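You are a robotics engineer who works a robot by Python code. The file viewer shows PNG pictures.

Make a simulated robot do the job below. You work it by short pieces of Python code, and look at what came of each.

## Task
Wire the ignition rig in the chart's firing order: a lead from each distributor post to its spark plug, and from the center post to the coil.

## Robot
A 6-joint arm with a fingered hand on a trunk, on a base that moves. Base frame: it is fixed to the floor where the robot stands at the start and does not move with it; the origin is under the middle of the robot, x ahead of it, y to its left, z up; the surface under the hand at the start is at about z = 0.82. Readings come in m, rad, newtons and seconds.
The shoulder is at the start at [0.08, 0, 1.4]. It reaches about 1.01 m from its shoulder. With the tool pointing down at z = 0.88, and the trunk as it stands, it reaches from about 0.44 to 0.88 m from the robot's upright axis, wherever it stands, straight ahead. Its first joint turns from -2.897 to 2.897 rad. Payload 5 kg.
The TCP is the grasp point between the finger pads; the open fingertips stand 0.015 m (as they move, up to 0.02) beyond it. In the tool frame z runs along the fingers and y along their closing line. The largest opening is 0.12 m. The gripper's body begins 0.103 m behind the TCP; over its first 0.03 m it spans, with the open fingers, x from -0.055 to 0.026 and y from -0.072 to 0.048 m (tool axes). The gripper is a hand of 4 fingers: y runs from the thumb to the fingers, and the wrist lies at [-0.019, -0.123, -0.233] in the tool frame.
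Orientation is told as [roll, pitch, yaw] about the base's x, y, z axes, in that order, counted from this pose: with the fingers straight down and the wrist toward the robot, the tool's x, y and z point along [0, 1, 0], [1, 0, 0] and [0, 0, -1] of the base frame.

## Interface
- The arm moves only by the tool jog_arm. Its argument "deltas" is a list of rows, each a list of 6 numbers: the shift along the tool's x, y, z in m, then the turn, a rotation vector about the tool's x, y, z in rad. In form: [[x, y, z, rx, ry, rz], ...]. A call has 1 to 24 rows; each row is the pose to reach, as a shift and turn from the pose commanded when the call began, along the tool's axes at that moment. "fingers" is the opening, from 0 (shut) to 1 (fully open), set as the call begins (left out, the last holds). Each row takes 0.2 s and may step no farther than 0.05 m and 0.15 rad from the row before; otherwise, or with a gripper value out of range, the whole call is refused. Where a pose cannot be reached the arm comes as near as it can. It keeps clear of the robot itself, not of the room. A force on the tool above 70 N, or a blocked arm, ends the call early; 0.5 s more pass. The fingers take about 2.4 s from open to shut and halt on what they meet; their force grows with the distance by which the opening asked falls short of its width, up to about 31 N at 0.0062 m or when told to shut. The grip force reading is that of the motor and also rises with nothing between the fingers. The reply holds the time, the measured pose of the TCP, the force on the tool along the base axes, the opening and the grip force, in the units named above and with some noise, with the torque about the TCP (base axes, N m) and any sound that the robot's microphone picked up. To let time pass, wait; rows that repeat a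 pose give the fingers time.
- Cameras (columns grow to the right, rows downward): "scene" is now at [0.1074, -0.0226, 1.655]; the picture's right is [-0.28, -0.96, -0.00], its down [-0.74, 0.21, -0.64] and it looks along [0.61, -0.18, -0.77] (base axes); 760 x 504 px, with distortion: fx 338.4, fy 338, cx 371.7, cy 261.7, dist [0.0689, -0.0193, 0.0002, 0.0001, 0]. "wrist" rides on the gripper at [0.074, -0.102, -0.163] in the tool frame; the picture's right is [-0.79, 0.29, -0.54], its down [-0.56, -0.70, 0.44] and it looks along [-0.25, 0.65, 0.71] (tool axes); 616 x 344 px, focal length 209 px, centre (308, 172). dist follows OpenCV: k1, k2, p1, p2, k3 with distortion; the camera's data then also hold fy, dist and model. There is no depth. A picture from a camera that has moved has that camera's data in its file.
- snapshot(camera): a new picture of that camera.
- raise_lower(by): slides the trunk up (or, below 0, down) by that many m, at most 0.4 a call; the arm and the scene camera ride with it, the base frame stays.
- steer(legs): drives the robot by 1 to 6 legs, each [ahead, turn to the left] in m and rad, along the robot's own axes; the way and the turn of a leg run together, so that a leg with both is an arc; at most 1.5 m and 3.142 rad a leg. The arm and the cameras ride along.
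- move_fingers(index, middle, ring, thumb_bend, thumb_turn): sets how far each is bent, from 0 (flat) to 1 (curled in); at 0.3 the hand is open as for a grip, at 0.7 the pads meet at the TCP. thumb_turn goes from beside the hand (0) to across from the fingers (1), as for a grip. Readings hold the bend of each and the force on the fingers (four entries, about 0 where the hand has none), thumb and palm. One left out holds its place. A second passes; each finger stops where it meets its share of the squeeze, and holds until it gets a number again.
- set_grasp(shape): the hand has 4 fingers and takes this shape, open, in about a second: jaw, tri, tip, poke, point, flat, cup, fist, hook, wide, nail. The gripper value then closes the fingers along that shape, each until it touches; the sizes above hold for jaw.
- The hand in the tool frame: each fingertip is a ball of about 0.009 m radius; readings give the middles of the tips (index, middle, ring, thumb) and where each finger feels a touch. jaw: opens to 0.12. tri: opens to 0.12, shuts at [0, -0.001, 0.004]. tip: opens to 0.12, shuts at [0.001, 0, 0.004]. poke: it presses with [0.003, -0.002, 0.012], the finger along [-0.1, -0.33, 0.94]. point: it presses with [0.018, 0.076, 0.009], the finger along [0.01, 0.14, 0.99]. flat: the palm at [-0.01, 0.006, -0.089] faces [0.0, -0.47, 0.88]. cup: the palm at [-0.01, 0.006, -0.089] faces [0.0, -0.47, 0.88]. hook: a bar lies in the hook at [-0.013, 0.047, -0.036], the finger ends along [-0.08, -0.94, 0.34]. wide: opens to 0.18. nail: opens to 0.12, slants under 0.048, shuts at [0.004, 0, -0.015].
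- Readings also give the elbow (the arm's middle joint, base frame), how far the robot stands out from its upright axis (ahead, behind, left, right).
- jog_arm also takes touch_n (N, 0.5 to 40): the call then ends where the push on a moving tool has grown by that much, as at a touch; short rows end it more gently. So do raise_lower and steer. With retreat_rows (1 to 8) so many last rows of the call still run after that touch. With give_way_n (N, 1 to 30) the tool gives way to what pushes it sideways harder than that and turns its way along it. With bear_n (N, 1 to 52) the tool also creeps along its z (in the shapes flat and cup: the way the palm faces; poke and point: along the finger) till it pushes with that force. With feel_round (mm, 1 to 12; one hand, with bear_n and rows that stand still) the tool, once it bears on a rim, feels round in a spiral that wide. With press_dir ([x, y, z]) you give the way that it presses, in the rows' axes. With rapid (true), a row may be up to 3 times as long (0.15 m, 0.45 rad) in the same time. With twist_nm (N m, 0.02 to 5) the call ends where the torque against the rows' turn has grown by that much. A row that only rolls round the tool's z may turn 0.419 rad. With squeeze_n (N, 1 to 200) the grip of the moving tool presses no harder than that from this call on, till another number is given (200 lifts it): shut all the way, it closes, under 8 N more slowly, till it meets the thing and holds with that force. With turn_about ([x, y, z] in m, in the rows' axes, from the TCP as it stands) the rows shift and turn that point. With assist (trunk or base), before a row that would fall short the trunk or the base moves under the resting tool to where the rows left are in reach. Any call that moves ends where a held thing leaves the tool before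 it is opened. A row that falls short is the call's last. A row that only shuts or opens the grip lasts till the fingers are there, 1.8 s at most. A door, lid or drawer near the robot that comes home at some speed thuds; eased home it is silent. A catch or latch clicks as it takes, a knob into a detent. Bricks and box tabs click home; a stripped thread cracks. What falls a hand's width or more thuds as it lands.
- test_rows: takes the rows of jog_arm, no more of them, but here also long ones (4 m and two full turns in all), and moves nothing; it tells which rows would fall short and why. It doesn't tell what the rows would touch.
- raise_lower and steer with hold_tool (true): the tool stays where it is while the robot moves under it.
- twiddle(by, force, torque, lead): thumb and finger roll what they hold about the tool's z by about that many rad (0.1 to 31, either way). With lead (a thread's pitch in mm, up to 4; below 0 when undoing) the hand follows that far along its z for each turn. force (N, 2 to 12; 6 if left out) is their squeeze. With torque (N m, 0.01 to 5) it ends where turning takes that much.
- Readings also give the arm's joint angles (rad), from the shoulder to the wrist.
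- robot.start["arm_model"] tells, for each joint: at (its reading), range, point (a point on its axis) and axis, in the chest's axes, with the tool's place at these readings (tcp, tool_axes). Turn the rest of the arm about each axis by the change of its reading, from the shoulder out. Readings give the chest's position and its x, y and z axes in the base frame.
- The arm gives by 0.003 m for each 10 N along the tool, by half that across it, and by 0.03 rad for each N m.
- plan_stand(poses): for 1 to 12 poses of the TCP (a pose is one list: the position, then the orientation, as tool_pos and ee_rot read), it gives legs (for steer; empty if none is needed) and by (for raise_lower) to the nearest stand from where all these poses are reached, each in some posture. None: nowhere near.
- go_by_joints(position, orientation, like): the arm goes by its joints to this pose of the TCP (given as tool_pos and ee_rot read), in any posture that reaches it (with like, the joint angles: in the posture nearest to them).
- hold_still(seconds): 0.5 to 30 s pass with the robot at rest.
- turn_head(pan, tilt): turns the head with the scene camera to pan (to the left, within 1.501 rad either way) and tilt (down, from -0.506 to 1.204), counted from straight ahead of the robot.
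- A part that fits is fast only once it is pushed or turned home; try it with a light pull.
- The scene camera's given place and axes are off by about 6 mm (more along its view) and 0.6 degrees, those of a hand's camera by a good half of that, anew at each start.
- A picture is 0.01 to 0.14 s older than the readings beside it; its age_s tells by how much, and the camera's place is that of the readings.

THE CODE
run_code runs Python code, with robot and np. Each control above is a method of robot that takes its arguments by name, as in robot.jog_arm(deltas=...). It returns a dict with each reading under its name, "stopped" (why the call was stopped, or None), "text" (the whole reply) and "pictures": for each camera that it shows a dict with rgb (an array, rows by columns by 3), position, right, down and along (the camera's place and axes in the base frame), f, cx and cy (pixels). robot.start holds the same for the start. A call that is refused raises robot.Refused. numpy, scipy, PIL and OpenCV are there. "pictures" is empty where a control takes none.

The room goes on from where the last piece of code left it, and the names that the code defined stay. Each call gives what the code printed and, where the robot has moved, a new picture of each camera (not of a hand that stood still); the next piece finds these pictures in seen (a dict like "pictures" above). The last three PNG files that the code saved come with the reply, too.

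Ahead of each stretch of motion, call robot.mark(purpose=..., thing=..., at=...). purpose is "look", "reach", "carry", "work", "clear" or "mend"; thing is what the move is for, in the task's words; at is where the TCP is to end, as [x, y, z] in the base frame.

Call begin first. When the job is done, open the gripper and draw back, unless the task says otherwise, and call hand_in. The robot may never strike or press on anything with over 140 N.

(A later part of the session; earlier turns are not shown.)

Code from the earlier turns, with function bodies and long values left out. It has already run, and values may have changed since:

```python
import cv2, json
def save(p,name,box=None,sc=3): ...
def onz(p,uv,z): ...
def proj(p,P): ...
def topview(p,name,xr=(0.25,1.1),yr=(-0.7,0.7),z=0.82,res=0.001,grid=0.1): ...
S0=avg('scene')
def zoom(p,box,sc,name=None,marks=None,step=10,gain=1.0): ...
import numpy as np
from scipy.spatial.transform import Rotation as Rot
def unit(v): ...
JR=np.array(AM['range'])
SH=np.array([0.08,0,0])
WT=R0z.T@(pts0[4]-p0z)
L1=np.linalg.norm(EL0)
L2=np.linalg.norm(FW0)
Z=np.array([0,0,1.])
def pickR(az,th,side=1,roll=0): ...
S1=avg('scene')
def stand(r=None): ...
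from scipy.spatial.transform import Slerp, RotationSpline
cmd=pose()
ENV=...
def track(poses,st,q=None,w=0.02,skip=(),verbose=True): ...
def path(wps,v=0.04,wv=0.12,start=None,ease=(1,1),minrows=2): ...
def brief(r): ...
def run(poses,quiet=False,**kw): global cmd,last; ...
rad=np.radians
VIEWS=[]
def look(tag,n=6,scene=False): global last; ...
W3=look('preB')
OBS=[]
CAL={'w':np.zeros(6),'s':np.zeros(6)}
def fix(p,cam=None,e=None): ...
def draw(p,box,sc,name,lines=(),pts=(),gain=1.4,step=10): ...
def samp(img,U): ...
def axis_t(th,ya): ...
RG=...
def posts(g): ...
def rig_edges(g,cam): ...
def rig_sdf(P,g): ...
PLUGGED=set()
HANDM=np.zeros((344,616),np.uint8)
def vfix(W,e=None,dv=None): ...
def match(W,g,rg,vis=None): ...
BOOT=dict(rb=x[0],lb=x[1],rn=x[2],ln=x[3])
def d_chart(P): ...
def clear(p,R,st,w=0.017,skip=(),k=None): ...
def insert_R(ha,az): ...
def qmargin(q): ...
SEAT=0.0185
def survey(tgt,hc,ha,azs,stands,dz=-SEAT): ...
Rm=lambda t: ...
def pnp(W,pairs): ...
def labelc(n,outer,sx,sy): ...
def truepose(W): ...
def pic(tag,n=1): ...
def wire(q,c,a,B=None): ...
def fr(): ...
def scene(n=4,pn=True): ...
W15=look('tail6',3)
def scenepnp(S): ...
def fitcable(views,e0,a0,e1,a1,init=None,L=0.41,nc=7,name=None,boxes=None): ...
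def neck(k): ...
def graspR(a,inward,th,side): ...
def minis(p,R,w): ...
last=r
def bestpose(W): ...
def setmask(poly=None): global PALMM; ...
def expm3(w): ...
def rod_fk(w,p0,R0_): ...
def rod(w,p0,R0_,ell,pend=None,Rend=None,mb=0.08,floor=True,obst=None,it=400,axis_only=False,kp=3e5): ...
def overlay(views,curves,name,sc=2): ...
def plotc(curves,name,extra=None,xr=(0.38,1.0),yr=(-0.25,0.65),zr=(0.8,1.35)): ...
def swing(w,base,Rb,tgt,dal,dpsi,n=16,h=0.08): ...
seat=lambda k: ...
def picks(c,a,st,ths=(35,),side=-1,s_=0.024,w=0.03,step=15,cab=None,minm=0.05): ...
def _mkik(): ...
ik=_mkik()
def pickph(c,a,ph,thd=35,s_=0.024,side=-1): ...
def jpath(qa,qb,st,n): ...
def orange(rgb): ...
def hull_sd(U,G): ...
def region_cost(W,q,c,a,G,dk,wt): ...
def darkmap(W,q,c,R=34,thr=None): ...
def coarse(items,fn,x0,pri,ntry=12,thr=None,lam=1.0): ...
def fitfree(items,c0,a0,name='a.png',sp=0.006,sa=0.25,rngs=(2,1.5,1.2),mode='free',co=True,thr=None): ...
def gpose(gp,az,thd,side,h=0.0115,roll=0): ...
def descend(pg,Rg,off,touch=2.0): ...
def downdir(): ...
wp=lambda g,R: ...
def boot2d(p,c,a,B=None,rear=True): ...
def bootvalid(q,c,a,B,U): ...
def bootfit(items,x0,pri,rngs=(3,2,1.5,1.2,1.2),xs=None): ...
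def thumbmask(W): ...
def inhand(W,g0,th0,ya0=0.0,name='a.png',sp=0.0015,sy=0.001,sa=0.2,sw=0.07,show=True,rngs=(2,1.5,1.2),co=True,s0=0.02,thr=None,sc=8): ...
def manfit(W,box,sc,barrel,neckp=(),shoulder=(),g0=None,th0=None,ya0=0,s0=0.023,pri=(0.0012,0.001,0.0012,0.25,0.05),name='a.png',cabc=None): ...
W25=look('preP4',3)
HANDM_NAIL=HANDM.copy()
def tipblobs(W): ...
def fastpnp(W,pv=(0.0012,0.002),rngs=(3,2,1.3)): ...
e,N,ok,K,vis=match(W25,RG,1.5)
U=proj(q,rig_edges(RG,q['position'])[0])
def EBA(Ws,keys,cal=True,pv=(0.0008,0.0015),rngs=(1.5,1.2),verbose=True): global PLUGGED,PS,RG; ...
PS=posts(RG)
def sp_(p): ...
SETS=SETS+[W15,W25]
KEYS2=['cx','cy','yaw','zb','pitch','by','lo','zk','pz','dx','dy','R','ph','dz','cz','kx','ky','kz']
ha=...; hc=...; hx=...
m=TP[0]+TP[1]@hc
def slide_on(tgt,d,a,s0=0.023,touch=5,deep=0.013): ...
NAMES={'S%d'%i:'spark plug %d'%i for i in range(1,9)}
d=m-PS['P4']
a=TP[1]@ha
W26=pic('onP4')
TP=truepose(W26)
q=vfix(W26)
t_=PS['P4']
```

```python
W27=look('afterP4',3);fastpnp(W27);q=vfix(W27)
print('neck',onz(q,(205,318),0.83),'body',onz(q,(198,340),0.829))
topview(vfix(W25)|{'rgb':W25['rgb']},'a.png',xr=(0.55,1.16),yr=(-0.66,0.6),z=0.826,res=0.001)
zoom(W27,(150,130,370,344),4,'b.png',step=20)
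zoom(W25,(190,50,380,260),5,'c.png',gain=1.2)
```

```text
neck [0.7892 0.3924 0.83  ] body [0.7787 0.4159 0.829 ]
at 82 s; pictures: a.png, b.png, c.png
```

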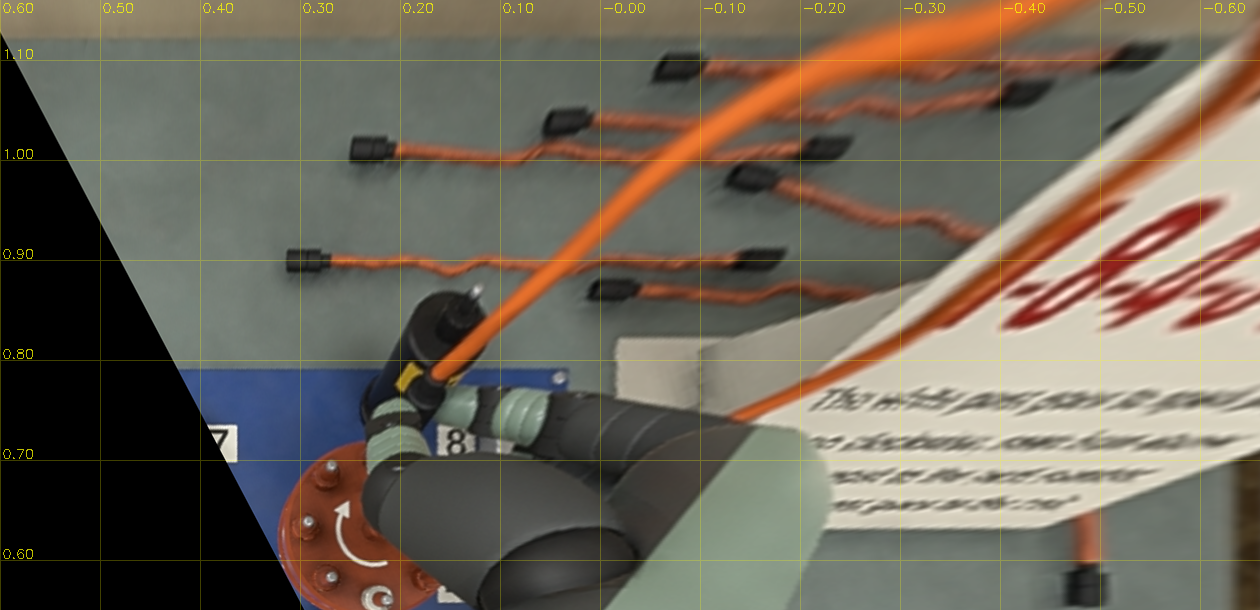

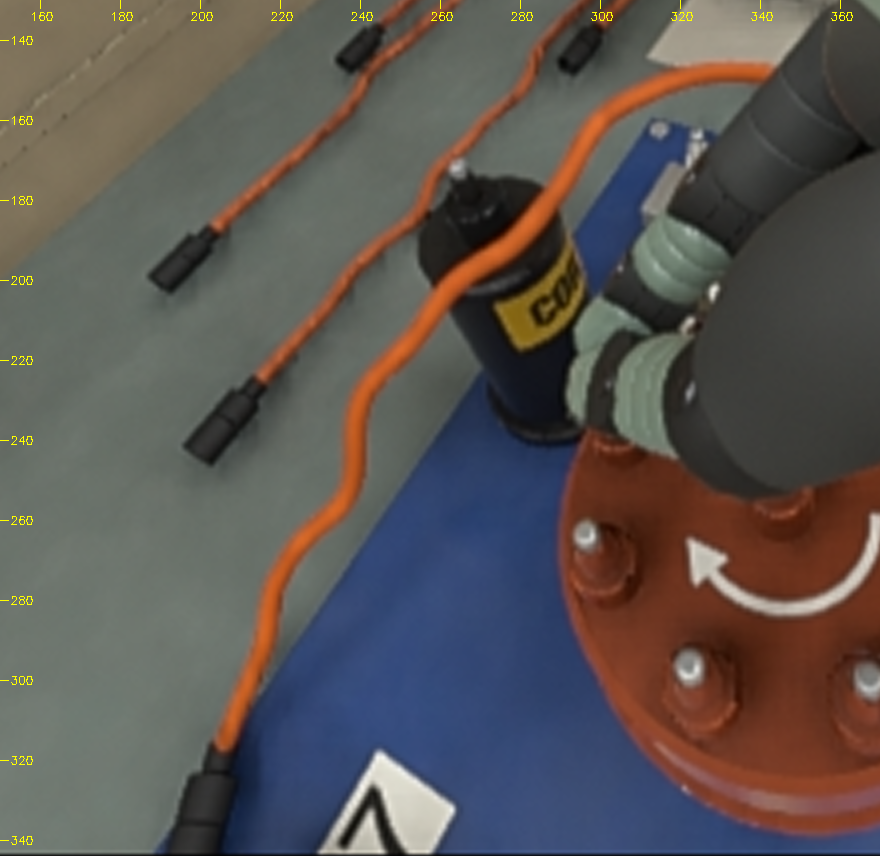

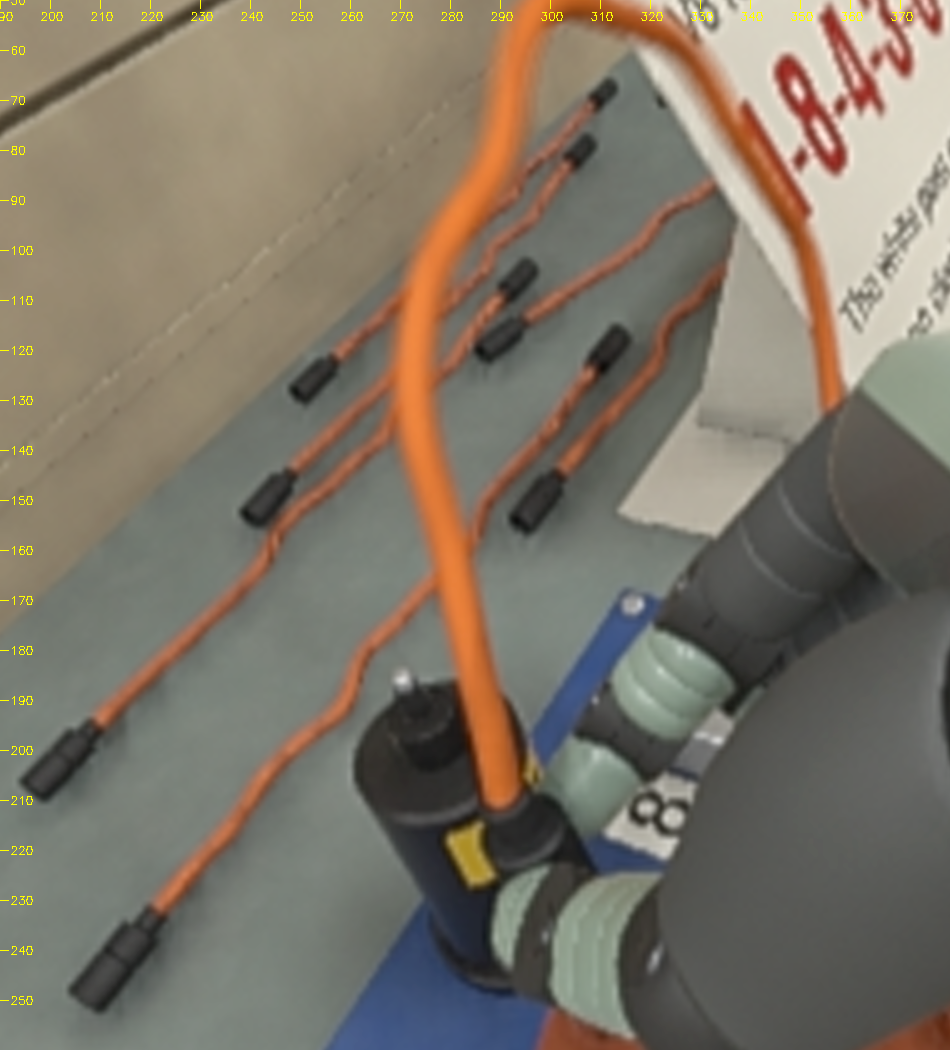

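```python
def lift(by,hold=False):
    global cmd,last
    r=robot.raise_lower(by=by,hold_tool=hold) if hold else robot.raise_lower(by=by);last=r
    if not hold: cmd=(cmd[0]+[0,0,by],cmd[1])
    brief(r);return r
robot.mark(purpose="mend",thing="free boot of the lead on plug 6",at=[0.77,0.41,0.84])
r=lift(0.10)
Rpp=pickR(rad(75),rad(20),-1);ppp=np.array([0.72,0.34,1.03]);sl=Slerp([0,1],Rot.from_matrix([cmd[1],Rpp]))
pl=path([([0.68,0.30,1.08],Rm(0.5)),(ppp,Rpp)],v=0.04,wv=0.14)
t=track(pl,stand())
for st in((0,0,0.76,1.5),(0.18,0.17,0.76,1.5),(0.18,0.17,0,1.5)): print([round(float(qmargin(k[0])),2) for k in ik(ppp,Rpp,st,False)])
if t and t['margin']>0.05: r=run(pl,fingers=0.3);W28=look('b2',2);save(W28,'a.png',None,2)
```

```text
t 83.7 stop None pos [0.6491 0.2579 1.0993] err [0.4 0.8 0.5] [-0.     0.001  0.003] F [-0.4, -0.1, 0.2] w 0.0 gf 12.2
rows 11 joint margin 0.45 (2, 5) max dq 0.14 end q [-0.51  0.51  0.    1.4  -0.24 -1.23  0.89] 
 clear [(0.0753, 'rig', 'ttip', 9), (0.2004, 'board', 'index', 10), (0.2071, 'table', 'index', 10), (0.26, 'chart', 'index', 0), (0.3129, 'table2', 'ttip', 10), (0.355, 'foot', 'curl', 0)]
[0.77, -0.11]
[0.26, -0.27]
[0.24, -0.17]
t 86.5 stop None pos [0.7185 0.3417 1.0311] err [-1.5  1.7  1.1] [ 0.001 -0.002  0.002] F [-0.2, 0.1, -0.5] w 0.0346 gf 0.0
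   {"joints allow a turn about the tool's z of": [1.396, -2.094]}
at 86 s; pictures: scene, wrist, a.png
```

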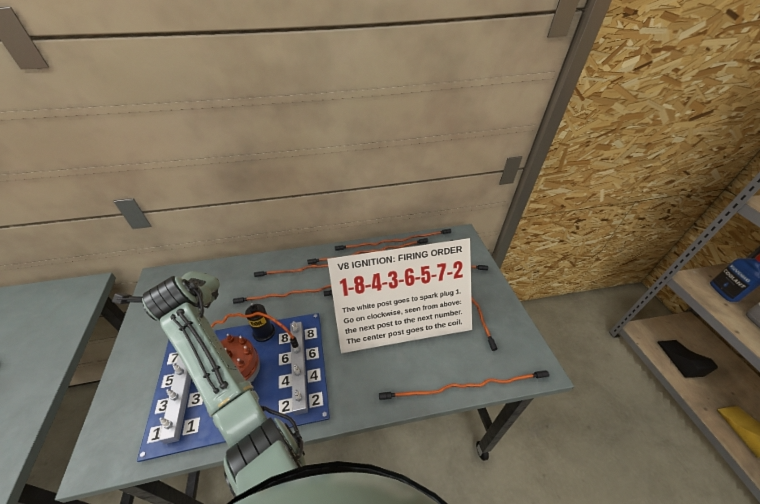

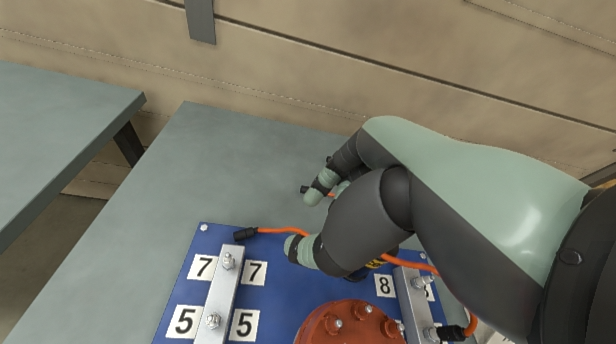

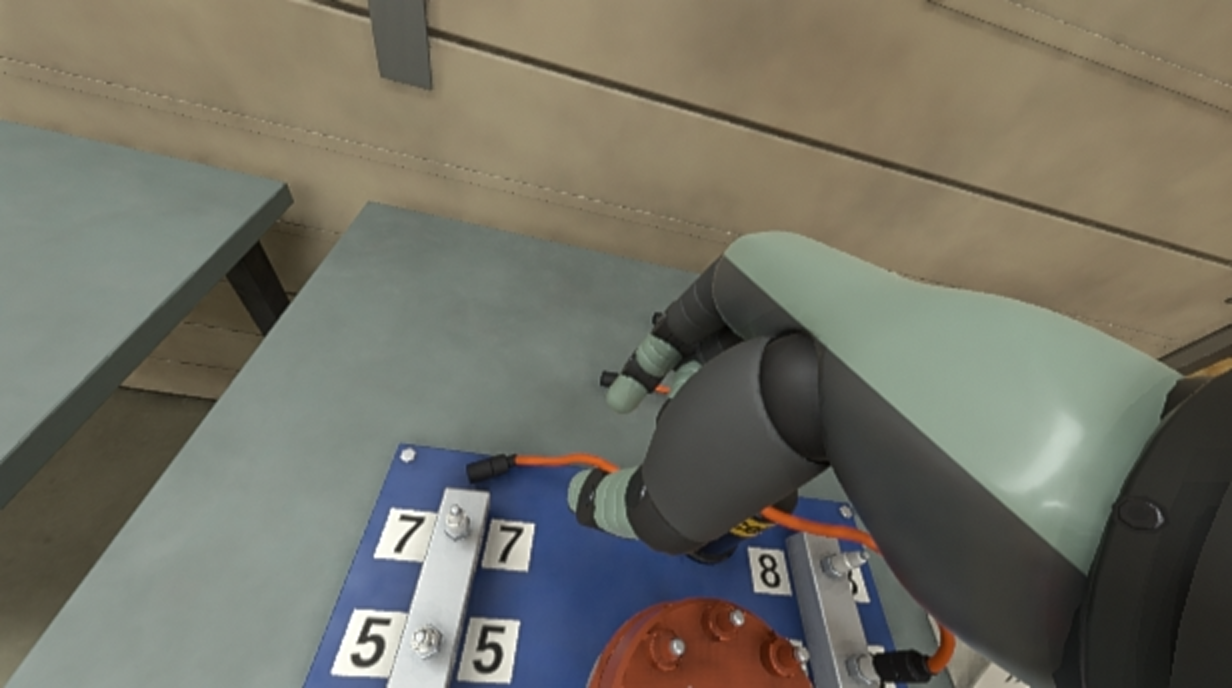

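```python
import inspect
print({k:np.round(v,4) for k,v in PS.items()}); print(ENV.keys()); print(JR, SH, WT, BOOT, SEAT)
print(last['text'])
save(seen['scene'] if 'scene' in seen else scene(),'a.png',sc=2)
save(W28,'b.png',sc=2)
```

```text
{'S1': array([0.5054, 0.4214, 0.9073]), 'S2': array([0.5058, 0.1057, 0.9073]), 'S3': array([0.5754, 0.4215, 0.9073]), 'S4': array([0.5759, 0.1058, 0.9073]), 'S5': array([0.6455, 0.4216, 0.9073]), 'S6': array([0.646 , 0.1059, 0.9073]), 'S7': array([0.7156, 0.4217, 0.9073]), 'S8': array([0.7161, 0.106 , 0.9073]), 'P0': array([0.5646, 0.2633, 0.983 ]), 'P1': array([0.578 , 0.2959, 0.983 ]), 'P2': array([0.6106, 0.3095, 0.983 ]), 'P3': array([0.6433, 0.296 , 0.983 ]), 'P4': array([0.6568, 0.2634, 0.983 ]), 'P5': array([0.6433, 0.2308, 0.983 ]), 'P6': array([0.6107, 0.2172, 0.983 ]), 'P7': array([0.5781, 0.2307, 0.983 ]), 'C': array([0.6107, 0.2634, 0.9888]), 'coil': array([0.7489, 0.209 , 0.9802])}
dict_keys(['table', 'chart', 'foot', 'door', 'table2', 'rig', 'board'])
[[-2.8623  2.8623]
 [-1.1519  2.1642]
 [ 0.      0.    ]
 [ 0.0349  2.5656]
 [-2.8623  2.8623]
 [-2.0071  2.0071]
 [-3.002   3.002 ]] [0.08 0.   0.  ] [-0.0194 -0.1229 -0.233 ] {'rb': np.float64(0.008718879499080399), 'lb': np.float64(0.0322252662199619), 'rn': np.float64(0.005381422176993495), 'ln': np.float64(0.01011969731544572)} 0.0185
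t: 86.5
tool_pos: [0.7185, 0.3417, 1.0311]
ee_rot: [0.351, -0.002, -0.26]
wrist_force: [-0.2, 0.1, -0.5]
ft_torque: [-0.01, -0.01, 0.03]
gripper_width: 0.0346
grasp_force: 0.0
shape: tip
bend: [0.58, 0.93, 0.95, 0.59, 1.0]
finger forces: [0.0, 0.0, 0.0, 0.0, 0.1, 0.0]
fingertips: [[-0.0006, 0.0265, 0.0038], [-0.0112, -0.0043, -0.0552], [-0.0336, -0.0086, -0.0659], [-0.0005, -0.0274, 0.004]]
joint angles: [-0.511, 0.515, 0.0, 1.403, -0.241, -1.232, 0.89]
elbow: [0.2847, 0.1156, 1.164]
joints allow a turn about the tool's z of: [1.396, -2.094]
trunk travel left (down, up): [-0.779, 0.061]
robot x, y, heading: [-0.0013, 0.0014, 0.003]
stands out: [0.775, 0.296, 0.397, 0.338]
chest position: [0.0004, 0.0011, 1.5]
chest axes: [[1.0, 0.0, 0.0001], [0.0, 1.0, 0.0], [-0.0001, 0.0, 1.0]]
head pan, tilt: [-0.201, 0.799]
at 86 s; pictures: a.png, b.png
```

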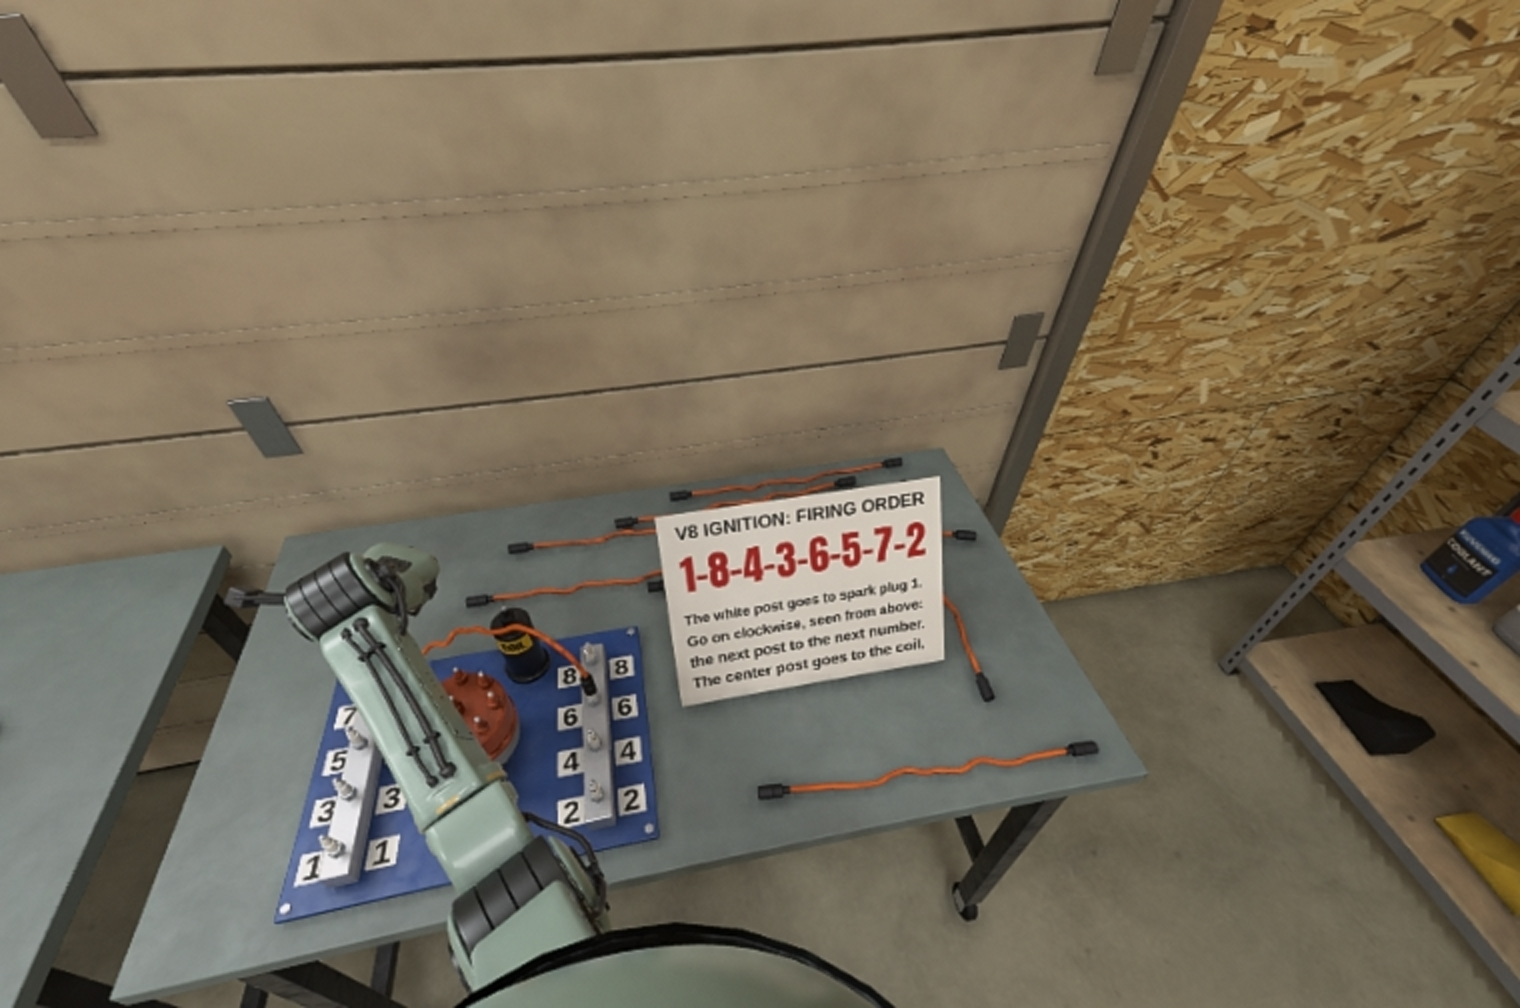

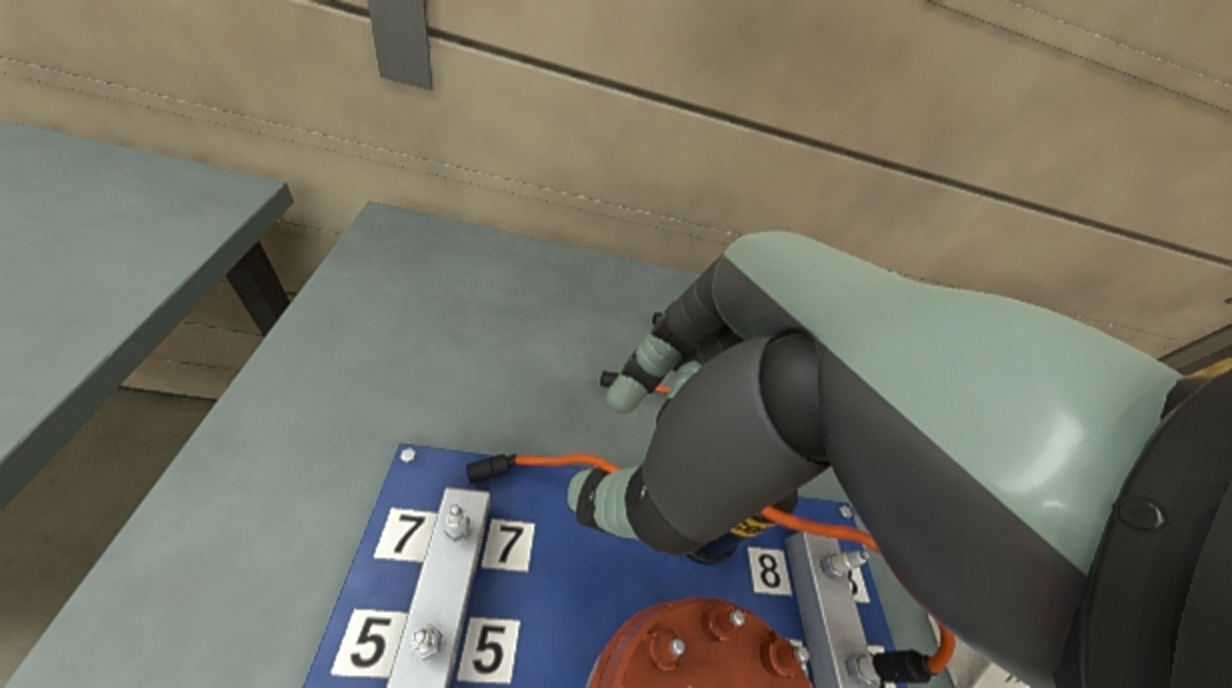

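```python
setmask()
W=look('w29',4);W29=W
print(bestpose(W)[1], W['dv'])
q=vfix(W)
ZS=0.828
m0=onz(q,(235,236),ZS+0.0087);n0=onz(q,(257,230),ZS+0.0087);print(m0,n0)
cB,aB=fitfree([W],m0,unit(m0-n0),name='a.png',mode='flat')
zoom(W,(200,195,330,285),8,'b.png',gain=1.6)
print(RG)
```

```text
178 [ 0.0015 -0.0004  0.0006  0.0006  0.0022 -0.002 ]
[0.7675 0.4255 0.8367] [0.7836 0.3904 0.8367]
boot mouth [0.7656 0.4276 0.8367] axis [-0.4459  0.8951  0.    ] az 116.5 el 0.0 sd [0.1 0.1 6. ] [ 0.6 14.3] n [50] rms 0.24
{'cx': 0.6208877556861783, 'cy': 0.26368233111440564, 'yaw': 0.0014867142771898406, 'hx': 0.17, 'hy': 0.23, 'zb': 0.8282180171800257, 'px': -0.1153, 'pitch': 0.07008412699669503, 'by': 0.15784979191677237, 'lo': 0.04023976999781334, 'ls': 0.018402611353009888, 'lx': 0.0, 'bw': 0.017101397594704006, 'b0': 0.02948700355869495, 'b1': 0.02886720863259959, 'zk': 0.8598963699055278, 'r1': 0.005019398189315673, 'r2': 0.006670574684663134, 'z2': 0.886, 'z1': 0.902, 'pz': 0.9073280495464001, 'r0': 0.003, 'dx': -0.010200315474191866, 'dy': -0.0003162030631086245, 'R': 0.0461110027525644, 'ph': -0.00017859600890561452, 'dz': 0.9829949950949706, 'cz': 0.9888209076223068, 'rt': 0.008075978540117448, 'rp': 0.004543312735765488, 'lp': 0.018, 'ht': 0.012, 'rcap': 0.06, 'kx': 0.12790107915035118, 'ky': -0.054886135441150244, 'kz': 0.9801830764669887, 'rk': 0.025}
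at 86 s; pictures: a.png, b.png
```

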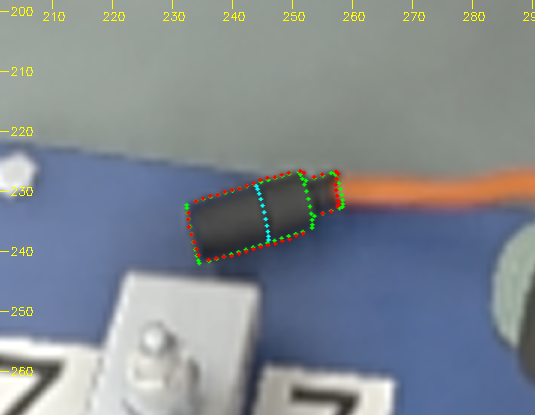

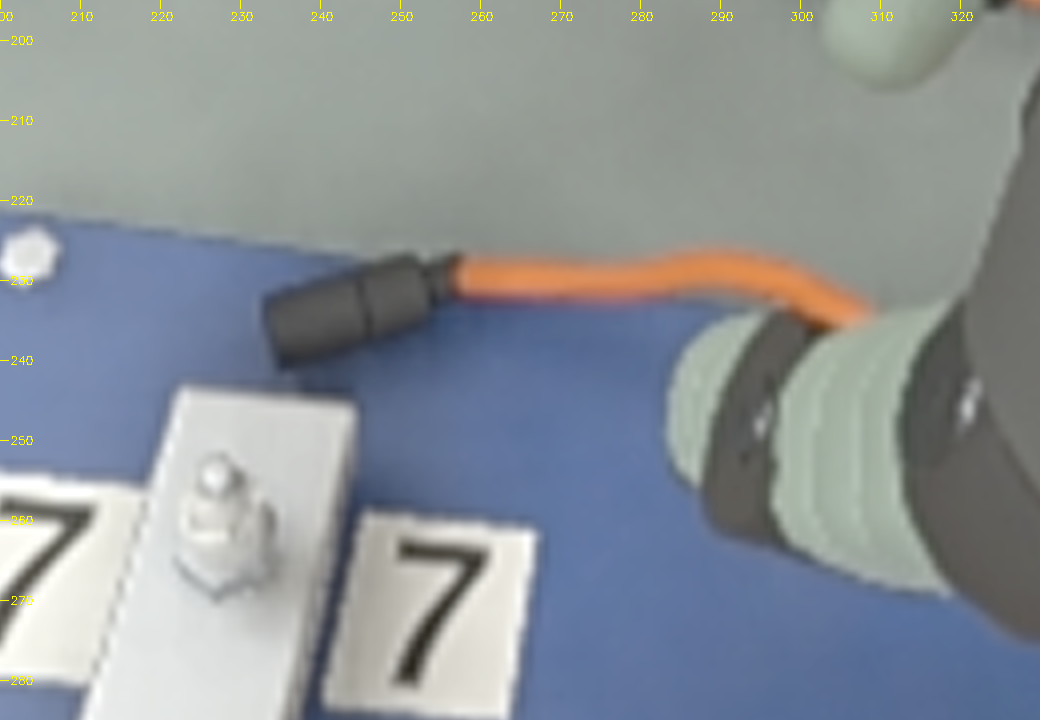

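```python
SHAPE='nail';TIPC=np.array([0.003,-0.0005,-0.0165])
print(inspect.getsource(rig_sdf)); print(ENV['rig'], L1,L2)
hc0=TIPC+axis_t(rad(20),0)*0.026+np.array([0,0,0.002]);ha0=axis_t(rad(20),0)
sts=[(0,0,0,1.5),(0.18,0.17,0,1.5),(0.25,0.2,0,1.5),(0.3,0.2,0,1.5),(0.25,0.1,0,1.5),(0.2,0,0,1.5)]
survey('P4',hc0,ha0,range(-150,61,10),sts)
gp=cB-aB*0.026
for st in sts:
    for th in (10,20):
        pg,Rg=gpose(gp,np.arctan2(aB[1],aB[0]),th,-1,h=0.0185)
        k=ik(pg,Rg,st,False);print(st,th,[ (round(qmargin(x[0]),2),np.round(x[0],2)) for x in k],clear(pg,Rg,st,0.028)[:3])
```

```text
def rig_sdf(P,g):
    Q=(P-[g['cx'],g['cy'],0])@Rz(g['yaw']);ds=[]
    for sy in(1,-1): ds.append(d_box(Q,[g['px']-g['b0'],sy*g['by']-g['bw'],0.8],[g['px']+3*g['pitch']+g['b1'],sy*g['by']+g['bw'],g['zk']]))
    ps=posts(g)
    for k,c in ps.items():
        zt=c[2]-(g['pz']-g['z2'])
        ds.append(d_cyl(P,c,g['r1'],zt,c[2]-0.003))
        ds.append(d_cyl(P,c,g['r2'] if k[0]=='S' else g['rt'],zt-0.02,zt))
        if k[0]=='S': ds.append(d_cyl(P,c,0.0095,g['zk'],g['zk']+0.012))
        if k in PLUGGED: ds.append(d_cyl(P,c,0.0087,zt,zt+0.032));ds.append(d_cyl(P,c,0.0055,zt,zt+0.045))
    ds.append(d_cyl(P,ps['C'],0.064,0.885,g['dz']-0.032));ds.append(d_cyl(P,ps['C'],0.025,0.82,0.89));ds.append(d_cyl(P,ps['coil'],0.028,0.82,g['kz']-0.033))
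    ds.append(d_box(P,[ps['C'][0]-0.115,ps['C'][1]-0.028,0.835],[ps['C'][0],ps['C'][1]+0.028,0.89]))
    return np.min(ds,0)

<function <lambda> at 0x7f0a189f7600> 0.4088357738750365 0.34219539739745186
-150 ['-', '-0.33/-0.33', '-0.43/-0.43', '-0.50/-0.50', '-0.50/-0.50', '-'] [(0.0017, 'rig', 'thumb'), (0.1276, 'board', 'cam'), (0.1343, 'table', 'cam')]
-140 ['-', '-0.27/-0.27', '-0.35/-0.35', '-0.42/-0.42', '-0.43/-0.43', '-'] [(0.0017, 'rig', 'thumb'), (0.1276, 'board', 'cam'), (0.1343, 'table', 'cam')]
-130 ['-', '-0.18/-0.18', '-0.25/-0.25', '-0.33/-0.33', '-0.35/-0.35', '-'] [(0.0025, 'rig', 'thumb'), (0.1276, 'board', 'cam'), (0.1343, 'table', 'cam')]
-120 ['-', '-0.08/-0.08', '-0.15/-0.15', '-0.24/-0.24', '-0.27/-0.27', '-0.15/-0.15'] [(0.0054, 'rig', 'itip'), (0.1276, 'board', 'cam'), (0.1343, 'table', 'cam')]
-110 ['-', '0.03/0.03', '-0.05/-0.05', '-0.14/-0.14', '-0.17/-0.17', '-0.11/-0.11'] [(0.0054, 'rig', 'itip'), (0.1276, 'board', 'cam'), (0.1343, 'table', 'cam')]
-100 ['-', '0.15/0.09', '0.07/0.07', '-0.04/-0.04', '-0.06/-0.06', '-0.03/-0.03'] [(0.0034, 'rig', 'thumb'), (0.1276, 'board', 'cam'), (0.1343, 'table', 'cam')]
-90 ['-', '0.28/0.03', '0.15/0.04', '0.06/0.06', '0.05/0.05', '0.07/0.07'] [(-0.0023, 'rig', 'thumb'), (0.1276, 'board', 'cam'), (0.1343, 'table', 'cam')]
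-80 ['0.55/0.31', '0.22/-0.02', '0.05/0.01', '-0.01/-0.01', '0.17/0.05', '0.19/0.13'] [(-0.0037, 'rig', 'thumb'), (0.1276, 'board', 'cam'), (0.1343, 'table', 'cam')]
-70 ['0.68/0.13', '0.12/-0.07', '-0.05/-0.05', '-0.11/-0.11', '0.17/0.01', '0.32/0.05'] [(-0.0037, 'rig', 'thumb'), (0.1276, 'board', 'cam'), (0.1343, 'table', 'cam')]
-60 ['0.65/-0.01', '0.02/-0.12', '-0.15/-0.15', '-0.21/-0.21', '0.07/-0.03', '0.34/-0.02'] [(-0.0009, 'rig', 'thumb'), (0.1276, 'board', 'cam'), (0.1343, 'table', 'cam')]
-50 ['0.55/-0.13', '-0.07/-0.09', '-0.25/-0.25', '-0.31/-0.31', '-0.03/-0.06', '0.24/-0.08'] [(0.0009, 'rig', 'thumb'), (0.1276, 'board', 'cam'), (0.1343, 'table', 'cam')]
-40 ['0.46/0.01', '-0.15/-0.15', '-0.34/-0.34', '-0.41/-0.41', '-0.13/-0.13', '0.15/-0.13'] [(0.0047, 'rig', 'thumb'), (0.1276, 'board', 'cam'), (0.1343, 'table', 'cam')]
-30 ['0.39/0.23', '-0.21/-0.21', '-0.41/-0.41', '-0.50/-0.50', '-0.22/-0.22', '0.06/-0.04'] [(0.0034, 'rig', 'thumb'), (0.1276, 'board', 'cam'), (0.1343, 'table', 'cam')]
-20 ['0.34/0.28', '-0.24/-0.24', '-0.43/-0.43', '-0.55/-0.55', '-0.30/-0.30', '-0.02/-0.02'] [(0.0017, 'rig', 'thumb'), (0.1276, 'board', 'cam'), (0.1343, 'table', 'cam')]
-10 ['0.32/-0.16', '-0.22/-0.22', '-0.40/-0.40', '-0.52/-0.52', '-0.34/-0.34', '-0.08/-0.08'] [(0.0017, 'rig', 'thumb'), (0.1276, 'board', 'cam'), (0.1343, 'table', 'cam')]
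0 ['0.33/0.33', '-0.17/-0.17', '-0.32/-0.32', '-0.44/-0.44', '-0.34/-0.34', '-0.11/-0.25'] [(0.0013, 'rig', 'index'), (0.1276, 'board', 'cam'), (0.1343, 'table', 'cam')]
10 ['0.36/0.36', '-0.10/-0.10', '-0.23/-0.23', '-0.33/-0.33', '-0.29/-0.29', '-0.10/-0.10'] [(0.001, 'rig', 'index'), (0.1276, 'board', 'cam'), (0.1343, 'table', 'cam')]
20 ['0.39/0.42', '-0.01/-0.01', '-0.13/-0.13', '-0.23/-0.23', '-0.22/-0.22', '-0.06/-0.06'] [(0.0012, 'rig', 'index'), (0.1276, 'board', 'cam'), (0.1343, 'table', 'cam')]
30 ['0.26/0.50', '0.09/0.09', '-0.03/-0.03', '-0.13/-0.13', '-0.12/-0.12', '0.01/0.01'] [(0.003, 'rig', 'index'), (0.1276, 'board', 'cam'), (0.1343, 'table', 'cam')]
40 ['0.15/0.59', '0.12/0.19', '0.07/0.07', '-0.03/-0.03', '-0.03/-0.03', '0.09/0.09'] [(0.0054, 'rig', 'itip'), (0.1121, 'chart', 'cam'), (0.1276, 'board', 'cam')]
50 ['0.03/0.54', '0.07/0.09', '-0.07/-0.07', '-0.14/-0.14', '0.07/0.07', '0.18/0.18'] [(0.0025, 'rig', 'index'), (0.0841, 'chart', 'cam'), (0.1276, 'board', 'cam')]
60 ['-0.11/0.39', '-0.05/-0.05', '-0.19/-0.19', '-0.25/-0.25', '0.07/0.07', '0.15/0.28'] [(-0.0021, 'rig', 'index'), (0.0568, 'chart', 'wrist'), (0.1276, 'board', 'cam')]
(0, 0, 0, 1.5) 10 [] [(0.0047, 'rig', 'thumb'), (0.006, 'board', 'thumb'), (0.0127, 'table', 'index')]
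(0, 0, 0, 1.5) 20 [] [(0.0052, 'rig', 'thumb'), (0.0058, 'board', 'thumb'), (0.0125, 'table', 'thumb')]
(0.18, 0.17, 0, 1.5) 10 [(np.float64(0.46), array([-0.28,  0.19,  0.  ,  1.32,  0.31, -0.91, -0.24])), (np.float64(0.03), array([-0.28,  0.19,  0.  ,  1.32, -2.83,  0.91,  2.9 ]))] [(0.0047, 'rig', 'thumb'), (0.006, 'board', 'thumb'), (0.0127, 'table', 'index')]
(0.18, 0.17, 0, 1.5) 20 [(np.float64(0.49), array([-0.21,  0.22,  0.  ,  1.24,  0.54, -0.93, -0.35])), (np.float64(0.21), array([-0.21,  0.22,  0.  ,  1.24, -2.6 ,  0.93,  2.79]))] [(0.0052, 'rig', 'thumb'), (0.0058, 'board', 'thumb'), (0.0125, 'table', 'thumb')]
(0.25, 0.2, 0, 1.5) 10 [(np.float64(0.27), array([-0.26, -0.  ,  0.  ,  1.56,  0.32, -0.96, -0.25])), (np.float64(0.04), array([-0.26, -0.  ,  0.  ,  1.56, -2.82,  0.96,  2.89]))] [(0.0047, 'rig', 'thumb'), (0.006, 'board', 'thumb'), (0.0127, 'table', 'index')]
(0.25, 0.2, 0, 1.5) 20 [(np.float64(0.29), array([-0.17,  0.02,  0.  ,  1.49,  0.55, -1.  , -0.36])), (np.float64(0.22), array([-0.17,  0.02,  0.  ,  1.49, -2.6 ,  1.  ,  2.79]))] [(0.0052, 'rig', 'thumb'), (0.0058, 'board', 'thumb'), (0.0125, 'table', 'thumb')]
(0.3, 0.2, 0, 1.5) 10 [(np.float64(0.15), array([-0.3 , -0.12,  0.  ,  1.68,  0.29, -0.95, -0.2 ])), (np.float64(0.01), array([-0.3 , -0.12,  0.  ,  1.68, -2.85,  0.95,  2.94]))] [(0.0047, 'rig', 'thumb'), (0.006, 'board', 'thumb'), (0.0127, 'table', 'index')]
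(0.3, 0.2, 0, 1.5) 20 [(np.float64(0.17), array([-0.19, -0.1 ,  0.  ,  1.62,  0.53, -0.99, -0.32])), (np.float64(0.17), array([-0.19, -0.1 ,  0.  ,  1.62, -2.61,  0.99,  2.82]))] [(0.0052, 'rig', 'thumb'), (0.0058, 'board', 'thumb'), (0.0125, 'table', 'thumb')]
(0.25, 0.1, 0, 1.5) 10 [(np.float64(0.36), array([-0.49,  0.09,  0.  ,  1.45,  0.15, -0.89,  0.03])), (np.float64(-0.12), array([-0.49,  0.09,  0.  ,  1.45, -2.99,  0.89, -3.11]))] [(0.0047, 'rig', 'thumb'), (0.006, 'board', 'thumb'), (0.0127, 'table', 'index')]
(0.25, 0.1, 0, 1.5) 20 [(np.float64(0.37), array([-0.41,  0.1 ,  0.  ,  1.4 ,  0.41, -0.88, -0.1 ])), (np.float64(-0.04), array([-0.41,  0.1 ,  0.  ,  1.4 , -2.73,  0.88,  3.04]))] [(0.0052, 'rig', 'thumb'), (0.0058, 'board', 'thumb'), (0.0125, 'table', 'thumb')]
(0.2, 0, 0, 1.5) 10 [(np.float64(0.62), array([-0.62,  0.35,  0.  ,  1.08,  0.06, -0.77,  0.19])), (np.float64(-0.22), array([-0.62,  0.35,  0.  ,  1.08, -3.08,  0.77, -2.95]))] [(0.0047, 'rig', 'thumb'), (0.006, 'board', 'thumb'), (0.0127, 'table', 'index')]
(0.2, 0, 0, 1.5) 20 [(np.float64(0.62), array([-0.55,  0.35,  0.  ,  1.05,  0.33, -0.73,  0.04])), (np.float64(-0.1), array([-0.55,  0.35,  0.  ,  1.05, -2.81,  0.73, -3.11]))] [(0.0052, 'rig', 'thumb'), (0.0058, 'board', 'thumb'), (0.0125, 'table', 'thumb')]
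at 86 s; pictures: none, as the robot has not moved
```

```python
P0SET=set(PLUGGED)
order=[('P4',),('coil','C'),('S5','P5'),('S7','P6'),('S3','P3'),('P1','S8'),('P2','S4'),('P7','S2'),('S1','P0')]
sts=[(x,y,0,z) for y in(0,0.17) for x in(-0.1,0,0.1,0.2,0.3) for z in (1.5,)]
print(sts)
for pr in order:
    for t in pr:
        print('==',t)
        for azd in range(-120,91,15):
            R=insert_R(ha0,rad(azd));p=PS[t]-[0,0,0.0185]-R@hc0;o=[]
            for st in sts:
                k=ik(p,R,st,False);o.append('%5.2f'%max(qmargin(x[0]) for x in k) if k else '  -  ')
            cl=clear(p,R,sts[2])[0]
            if cl[0]>-0.003 and any(x.strip()!='-' and float(x)>0.1 for x in o): print('%4d'%azd,' '.join(o[:5]),'|',' '.join(o[5:]),cl)
        PLUGGED.add(t)
PLUGGED.clear();PLUGGED.update(P0SET);print(PLUGGED)
```

```text
-     -    0.23  0.12  0.00 (0.0052, 'chart', 'cam')
== C
 -75  0.39  0.53  0.35  0.16 -0.06 |  0.65  0.42  0.23  0.07 -0.03 (0.0041, 'rig', 'index')
 -60  0.78  0.56  0.41  0.30  0.12 |  0.50  0.28  0.08 -0.08 -0.17 (0.0054, 'rig', 'itip')
 -45  0.61  0.41  0.26  0.15  0.11 |  0.39  0.16 -0.05 -0.23 -0.31 (0.0054, 'rig', 'itip')
 -30  0.50  0.30  0.13  0.01 -0.04 |  0.34  0.10 -0.14 -0.36 -0.47 (0.0054, 'rig', 'itip')
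 -15  0.45  0.23  0.04 -0.12 -0.19 |  0.34  0.09 -0.15 -0.41 -0.62 (0.0054, 'rig', 'itip')
   0  0.46  0.22  0.00 -0.19 -0.32 |  0.40  0.16 -0.09 -0.34 -0.58 (0.0054, 'rig', 'itip')
  15  0.52  0.28  0.04 -0.19 -0.39 |  0.51  0.27  0.03 -0.21 -0.42 (0.0054, 'rig', 'itip')
  30  0.64  0.38  0.14 -0.11 -0.35 |  0.60  0.41  0.17 -0.06 -0.27 (0.0054, 'rig', 'itip')
  45  0.64  0.52  0.27  0.02 -0.23 |  0.37  0.27  0.19  0.08 -0.12 (0.0054, 'rig', 'itip')
  60   -    0.36  0.34  0.17 -0.08 |   -    0.07 -0.02 -0.12 -0.24 (0.0054, 'rig', 'itip')
  75   -    0.17  0.11  0.11  0.07 |   -   -0.06 -0.20 -0.29 -0.39 (0.0023, 'rig', 'thumb')
== S5
 -90   -     -     -     -     -   |   -     -    0.36  0.15 -0.05 (0.0054, 'rig', 'itip')
 -75   -     -     -     -     -   |   -     -    0.50  0.31  0.10 (0.0054, 'rig', 'itip')
 -60   -     -     -    0.48  0.30 |   -    0.67  0.47  0.33  0.26 (0.0054, 'rig', 'itip')
 -45   -     -    0.73  0.62  0.47 |  0.71  0.50  0.31  0.18  0.11 (0.0054, 'rig', 'itip')
 -30   -    0.73  0.55  0.44  0.39 |  0.62  0.38  0.19  0.04 -0.03 (0.0054, 'rig', 'itip')
 -15  0.31  0.61  0.42  0.30  0.24 |  0.57  0.32  0.11 -0.06 -0.17 (0.0054, 'rig', 'itip')
   0  0.51  0.55  0.35  0.20  0.11 |  0.58  0.32  0.09 -0.11 -0.27 (0.0054, 'rig', 'itip')
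== P5
  60   -    0.32  0.28  0.24 -0.00 |   -    0.08 -0.05 -0.15 -0.28 (0.0038, 'rig', 'index')
== S7
 -90   -     -     -     -     -   |   -     -     -    0.29  0.09 (0.0054, 'rig', 'itip')
 -75   -     -     -     -     -   |   -     -    0.57  0.45  0.25 (0.0027, 'rig', 'thumb')
  90   -     -     -     -    0.31 |   -     -     -    0.08 -0.03 (0.0054, 'rig', 'itip')
== P6
  15  0.51  0.25  0.01 -0.23 -0.47 |  0.54  0.30  0.07 -0.15 -0.33 (0.0038, 'rig', 'index')
  30  0.64  0.37  0.12 -0.12 -0.38 |  0.53  0.43  0.21  0.00 -0.18 (0.0054, 'rig', 'index')
  45  0.57  0.52  0.26  0.02 -0.23 |  0.33  0.20  0.09 -0.04 -0.24 (0.0013, 'rig', 'index')
  60   -    0.28  0.24  0.17 -0.08 |   -    0.01 -0.10 -0.22 -0.37 (0.001, 'rig', 'index')
== S3
 -90   -     -     -     -     -   |   -     -    0.20  0.01 -0.19 (0.0054, 'rig', 'itip')
 -75   -     -     -     -     -   |   -    0.55  0.37  0.16 -0.06 (0.0054, 'rig', 'itip')
 -60   -     -    0.38  0.35  0.18 |  0.72  0.52  0.37  0.27  0.09 (0.0054, 'rig', 'itip')
 -45   -    0.61  0.65  0.53  0.33 |  0.56  0.36  0.21  0.13  0.11 (0.0054, 'rig', 'itip')
 -30  0.56  0.60  0.47  0.39  0.39 |  0.44  0.24  0.08 -0.02 -0.03 (0.0054, 'rig', 'itip')
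 -15  0.68  0.47  0.33  0.25  0.23 |  0.39  0.17 -0.02 -0.14 -0.17 (0.0054, 'rig', 'itip')
   0  0.62  0.40  0.24  0.13  0.09 |  0.39  0.16 -0.06 -0.23 -0.30 (0.0054, 'rig', 'itip')
  15  0.65  0.40  0.21  0.06 -0.01 |  0.46  0.21 -0.02 -0.24 -0.39 (0.0054, 'rig', 'itip')
== P3
-105   -     -     -   -0.09 -0.28 |   -    0.32  0.15 -0.01 -0.21 (0.0017, 'rig', 'thumb')
 -90   -     -    0.23  0.04 -0.15 |   -    0.50  0.35  0.17 -0.06 (0.0018, 'rig', 'thumb')
 -75   -    0.57  0.40  0.21  0.01 |  0.80  0.54  0.34  0.18  0.07 (0.0054, 'rig', 'itip')
 -60  0.53  0.70  0.53  0.41  0.19 |  0.62  0.39  0.19  0.03 -0.07 (0.0012, 'rig', 'thumb')
== P1
 -90   -    0.31  0.10 -0.08 -0.27 |  0.55  0.40  0.23  0.03 -0.23 (0.0013, 'rig', 'index')
 -75  0.29  0.46  0.28  0.08 -0.13 |  0.62  0.41  0.23  0.10 -0.10 (0.001, 'rig', 'index')
 -60  0.78  0.58  0.44  0.27  0.04 |  0.47  0.26  0.08 -0.04 -0.09 (0.003, 'rig', 'index')
 -45  0.60  0.42  0.29  0.21  0.19 |  0.35  0.13 -0.06 -0.19 -0.22 (0.0054, 'rig', 'itip')
 -30  0.48  0.30  0.15  0.06  0.05 |  0.28  0.05 -0.17 -0.34 -0.37 (0.0034, 'rig', 'thumb')
 -15  0.42  0.21  0.04 -0.07 -0.10 |  0.27  0.03 -0.21 -0.44 -0.52 (0.0017, 'rig', 'thumb')
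   0  0.41  0.19 -0.01 -0.18 -0.24 |  0.32  0.07 -0.18 -0.43 -0.67 (0.0018, 'rig', 'thumb')
  15  0.46  0.22 -0.00 -0.21 -0.35 |  0.42  0.17 -0.07 -0.32 -0.54 (0.0054, 'rig', 'itip')
  30  0.57  0.31  0.08 -0.15 -0.36 |  0.56  0.31  0.07 -0.17 -0.38 (0.0012, 'rig', 'thumb')
== S8
== P2
 -90   -     -    0.16 -0.02 -0.21 |  0.56  0.43  0.27  0.08 -0.15 (-0.0004, 'rig', 'thumb')
 -15  0.51  0.30  0.12 -0.01 -0.07 |  0.35  0.11 -0.13 -0.35 -0.50 (0.0012, 'rig', 'thumb')
== S4
 -75  0.64  0.40  0.21  0.08 -0.03 |  0.44  0.19 -0.03 -0.24 -0.37 (0.0037, 'rig', 'palm')
 -60  0.47  0.25  0.07 -0.06 -0.10 |  0.33  0.08 -0.15 -0.37 -0.49 (0.0054, 'rig', 'itip')
 -45  0.35  0.13 -0.06 -0.20 -0.23 |  0.27  0.02 -0.21 -0.44 -0.52 (0.0054, 'rig', 'itip')
 -30  0.28  0.05 -0.16 -0.33 -0.36 |  0.27  0.03 -0.19 -0.38 -0.41 (0.0054, 'rig', 'itip')
 -15  0.28  0.04 -0.19 -0.41 -0.49 |  0.33  0.10 -0.10 -0.26 -0.29 (0.0054, 'rig', 'itip')
   0  0.34  0.09 -0.14 -0.37 -0.55 |  0.45  0.22  0.03 -0.12 -0.17 (0.0054, 'rig', 'itip')
  15  0.46  0.20 -0.03 -0.25 -0.43 |  0.62  0.37  0.18  0.03 -0.24 (0.0054, 'rig', 'itip')
  30  0.62  0.34  0.10 -0.12 -0.30 |  0.43  0.27  0.11 -0.09 -0.35 (0.0054, 'rig', 'itip')
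  45  0.45  0.34  0.25  0.03 -0.17 |   -    0.10 -0.06 -0.24 -0.44 (0.0054, 'rig', 'itip')
  60   -    0.15  0.05 -0.05 -0.18 |   -     -   -0.20 -0.36 -0.53 (0.0054, 'rig', 'itip')
== P7
   0  0.35  0.12 -0.11 -0.31 -0.41 |  0.33  0.09 -0.15 -0.39 -0.53 (0.0013, 'rig', 'index')
  15  0.43  0.18 -0.06 -0.30 -0.50 |  0.45  0.21 -0.02 -0.24 -0.39 (0.001, 'rig', 'index')
  30  0.55  0.29  0.05 -0.20 -0.45 |  0.52  0.35  0.13 -0.08 -0.26 (0.003, 'rig', 'index')
  45  0.57  0.43  0.18 -0.06 -0.32 |  0.29  0.19  0.09 -0.05 -0.29 (-0.0004, 'rig', 'thumb')
== S2
-105  0.39  0.19  0.02 -0.19 -0.43 |  0.57  0.32  0.10 -0.08 -0.23 (-0.0012, 'rig', 'index')
 -90  0.54  0.38  0.18 -0.06 -0.34 |  0.41  0.17 -0.04 -0.21 -0.29 (0.0054, 'rig', 'itip')
 -75  0.46  0.26  0.11  0.03 -0.26 |  0.26  0.03 -0.18 -0.35 -0.37 (0.0054, 'rig', 'itip')
 -60  0.31  0.12 -0.03 -0.10 -0.19 |  0.15 -0.08 -0.30 -0.48 -0.52 (0.0054, 'rig', 'itip')
 -45  0.19 -0.01 -0.17 -0.24 -0.17 |  0.10 -0.14 -0.37 -0.56 -0.51 (0.0054, 'rig', 'itip')
 -30  0.12 -0.10 -0.29 -0.37 -0.27 |  0.10 -0.13 -0.33 -0.43 -0.44 (0.0054, 'rig', 'itip')
 -15  0.11 -0.12 -0.35 -0.51 -0.36 |  0.17 -0.04 -0.22 -0.30 -0.42 (0.0054, 'rig', 'itip')
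   0  0.17 -0.07 -0.30 -0.52 -0.43 |  0.29  0.08 -0.08 -0.17 -0.44 (0.0054, 'rig', 'itip')
  15  0.27  0.03 -0.19 -0.39 -0.49 |  0.44  0.23  0.07 -0.14 -0.48 (0.0054, 'rig', 'itip')
  30  0.42  0.17 -0.05 -0.25 -0.37 |  0.31  0.16 -0.02 -0.26 -0.54 (0.0054, 'rig', 'itip')
  45  0.37  0.28  0.09 -0.12 -0.30 |  0.17 -0.02 -0.18 -0.38 -0.60 (0.0054, 'rig', 'itip')
  60  0.20  0.08 -0.01 -0.13 -0.33 |   -   -0.14 -0.31 -0.48 -0.65 (0.0054, 'rig', 'itip')
== S1
 -90   -     -     -     -     -   |   -    0.26  0.07 -0.13 -0.32 (0.0054, 'rig', 'itip')
 -75   -     -     -     -     -   |  0.61  0.43  0.23  0.01 -0.21 (0.0054, 'rig', 'itip')
 -60   -     -    0.40  0.23  0.07 |  0.58  0.41  0.30  0.17 -0.08 (0.0054, 'rig', 'itip')
 -45  0.44  0.68  0.58  0.39  0.20 |  0.42  0.25  0.15  0.11  0.06 (0.0054, 'rig', 'itip')
 -30  0.66  0.50  0.41  0.38  0.38 |  0.30  0.12  0.00 -0.04  0.02 (0.0054, 'rig', 'itip')
 -15  0.53  0.37  0.27  0.23  0.26 |  0.23  0.03 -0.12 -0.18 -0.12 (0.0054, 'rig', 'itip')
   0  0.46  0.28  0.16  0.10  0.11 |  0.22  0.00 -0.18 -0.30 -0.26 (0.0054, 'rig', 'itip')
  15  0.46  0.26  0.10  0.00 -0.01 |  0.28  0.04 -0.18 -0.36 -0.40 (0.0054, 'rig', 'itip')
  30  0.53  0.30  0.11 -0.03 -0.10 |  0.39  0.14 -0.09 -0.32 -0.48 (0.0054, 'rig', 'itip')
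  45  0.67  0.40  0.18  0.00 -0.12 |  0.55  0.28  0.03 -0.20 -0.42 (0.0054, 'rig', 'itip')
== P0
   0  0.35  0.12 -0.09 -0.26 -0.33 |  0.29  0.04 -0.20 -0.45 -0.60 (-0.0004, 'rig', 'thumb')
{'S6'}
at 86 s; pictures: none, as the robot has not moved
```

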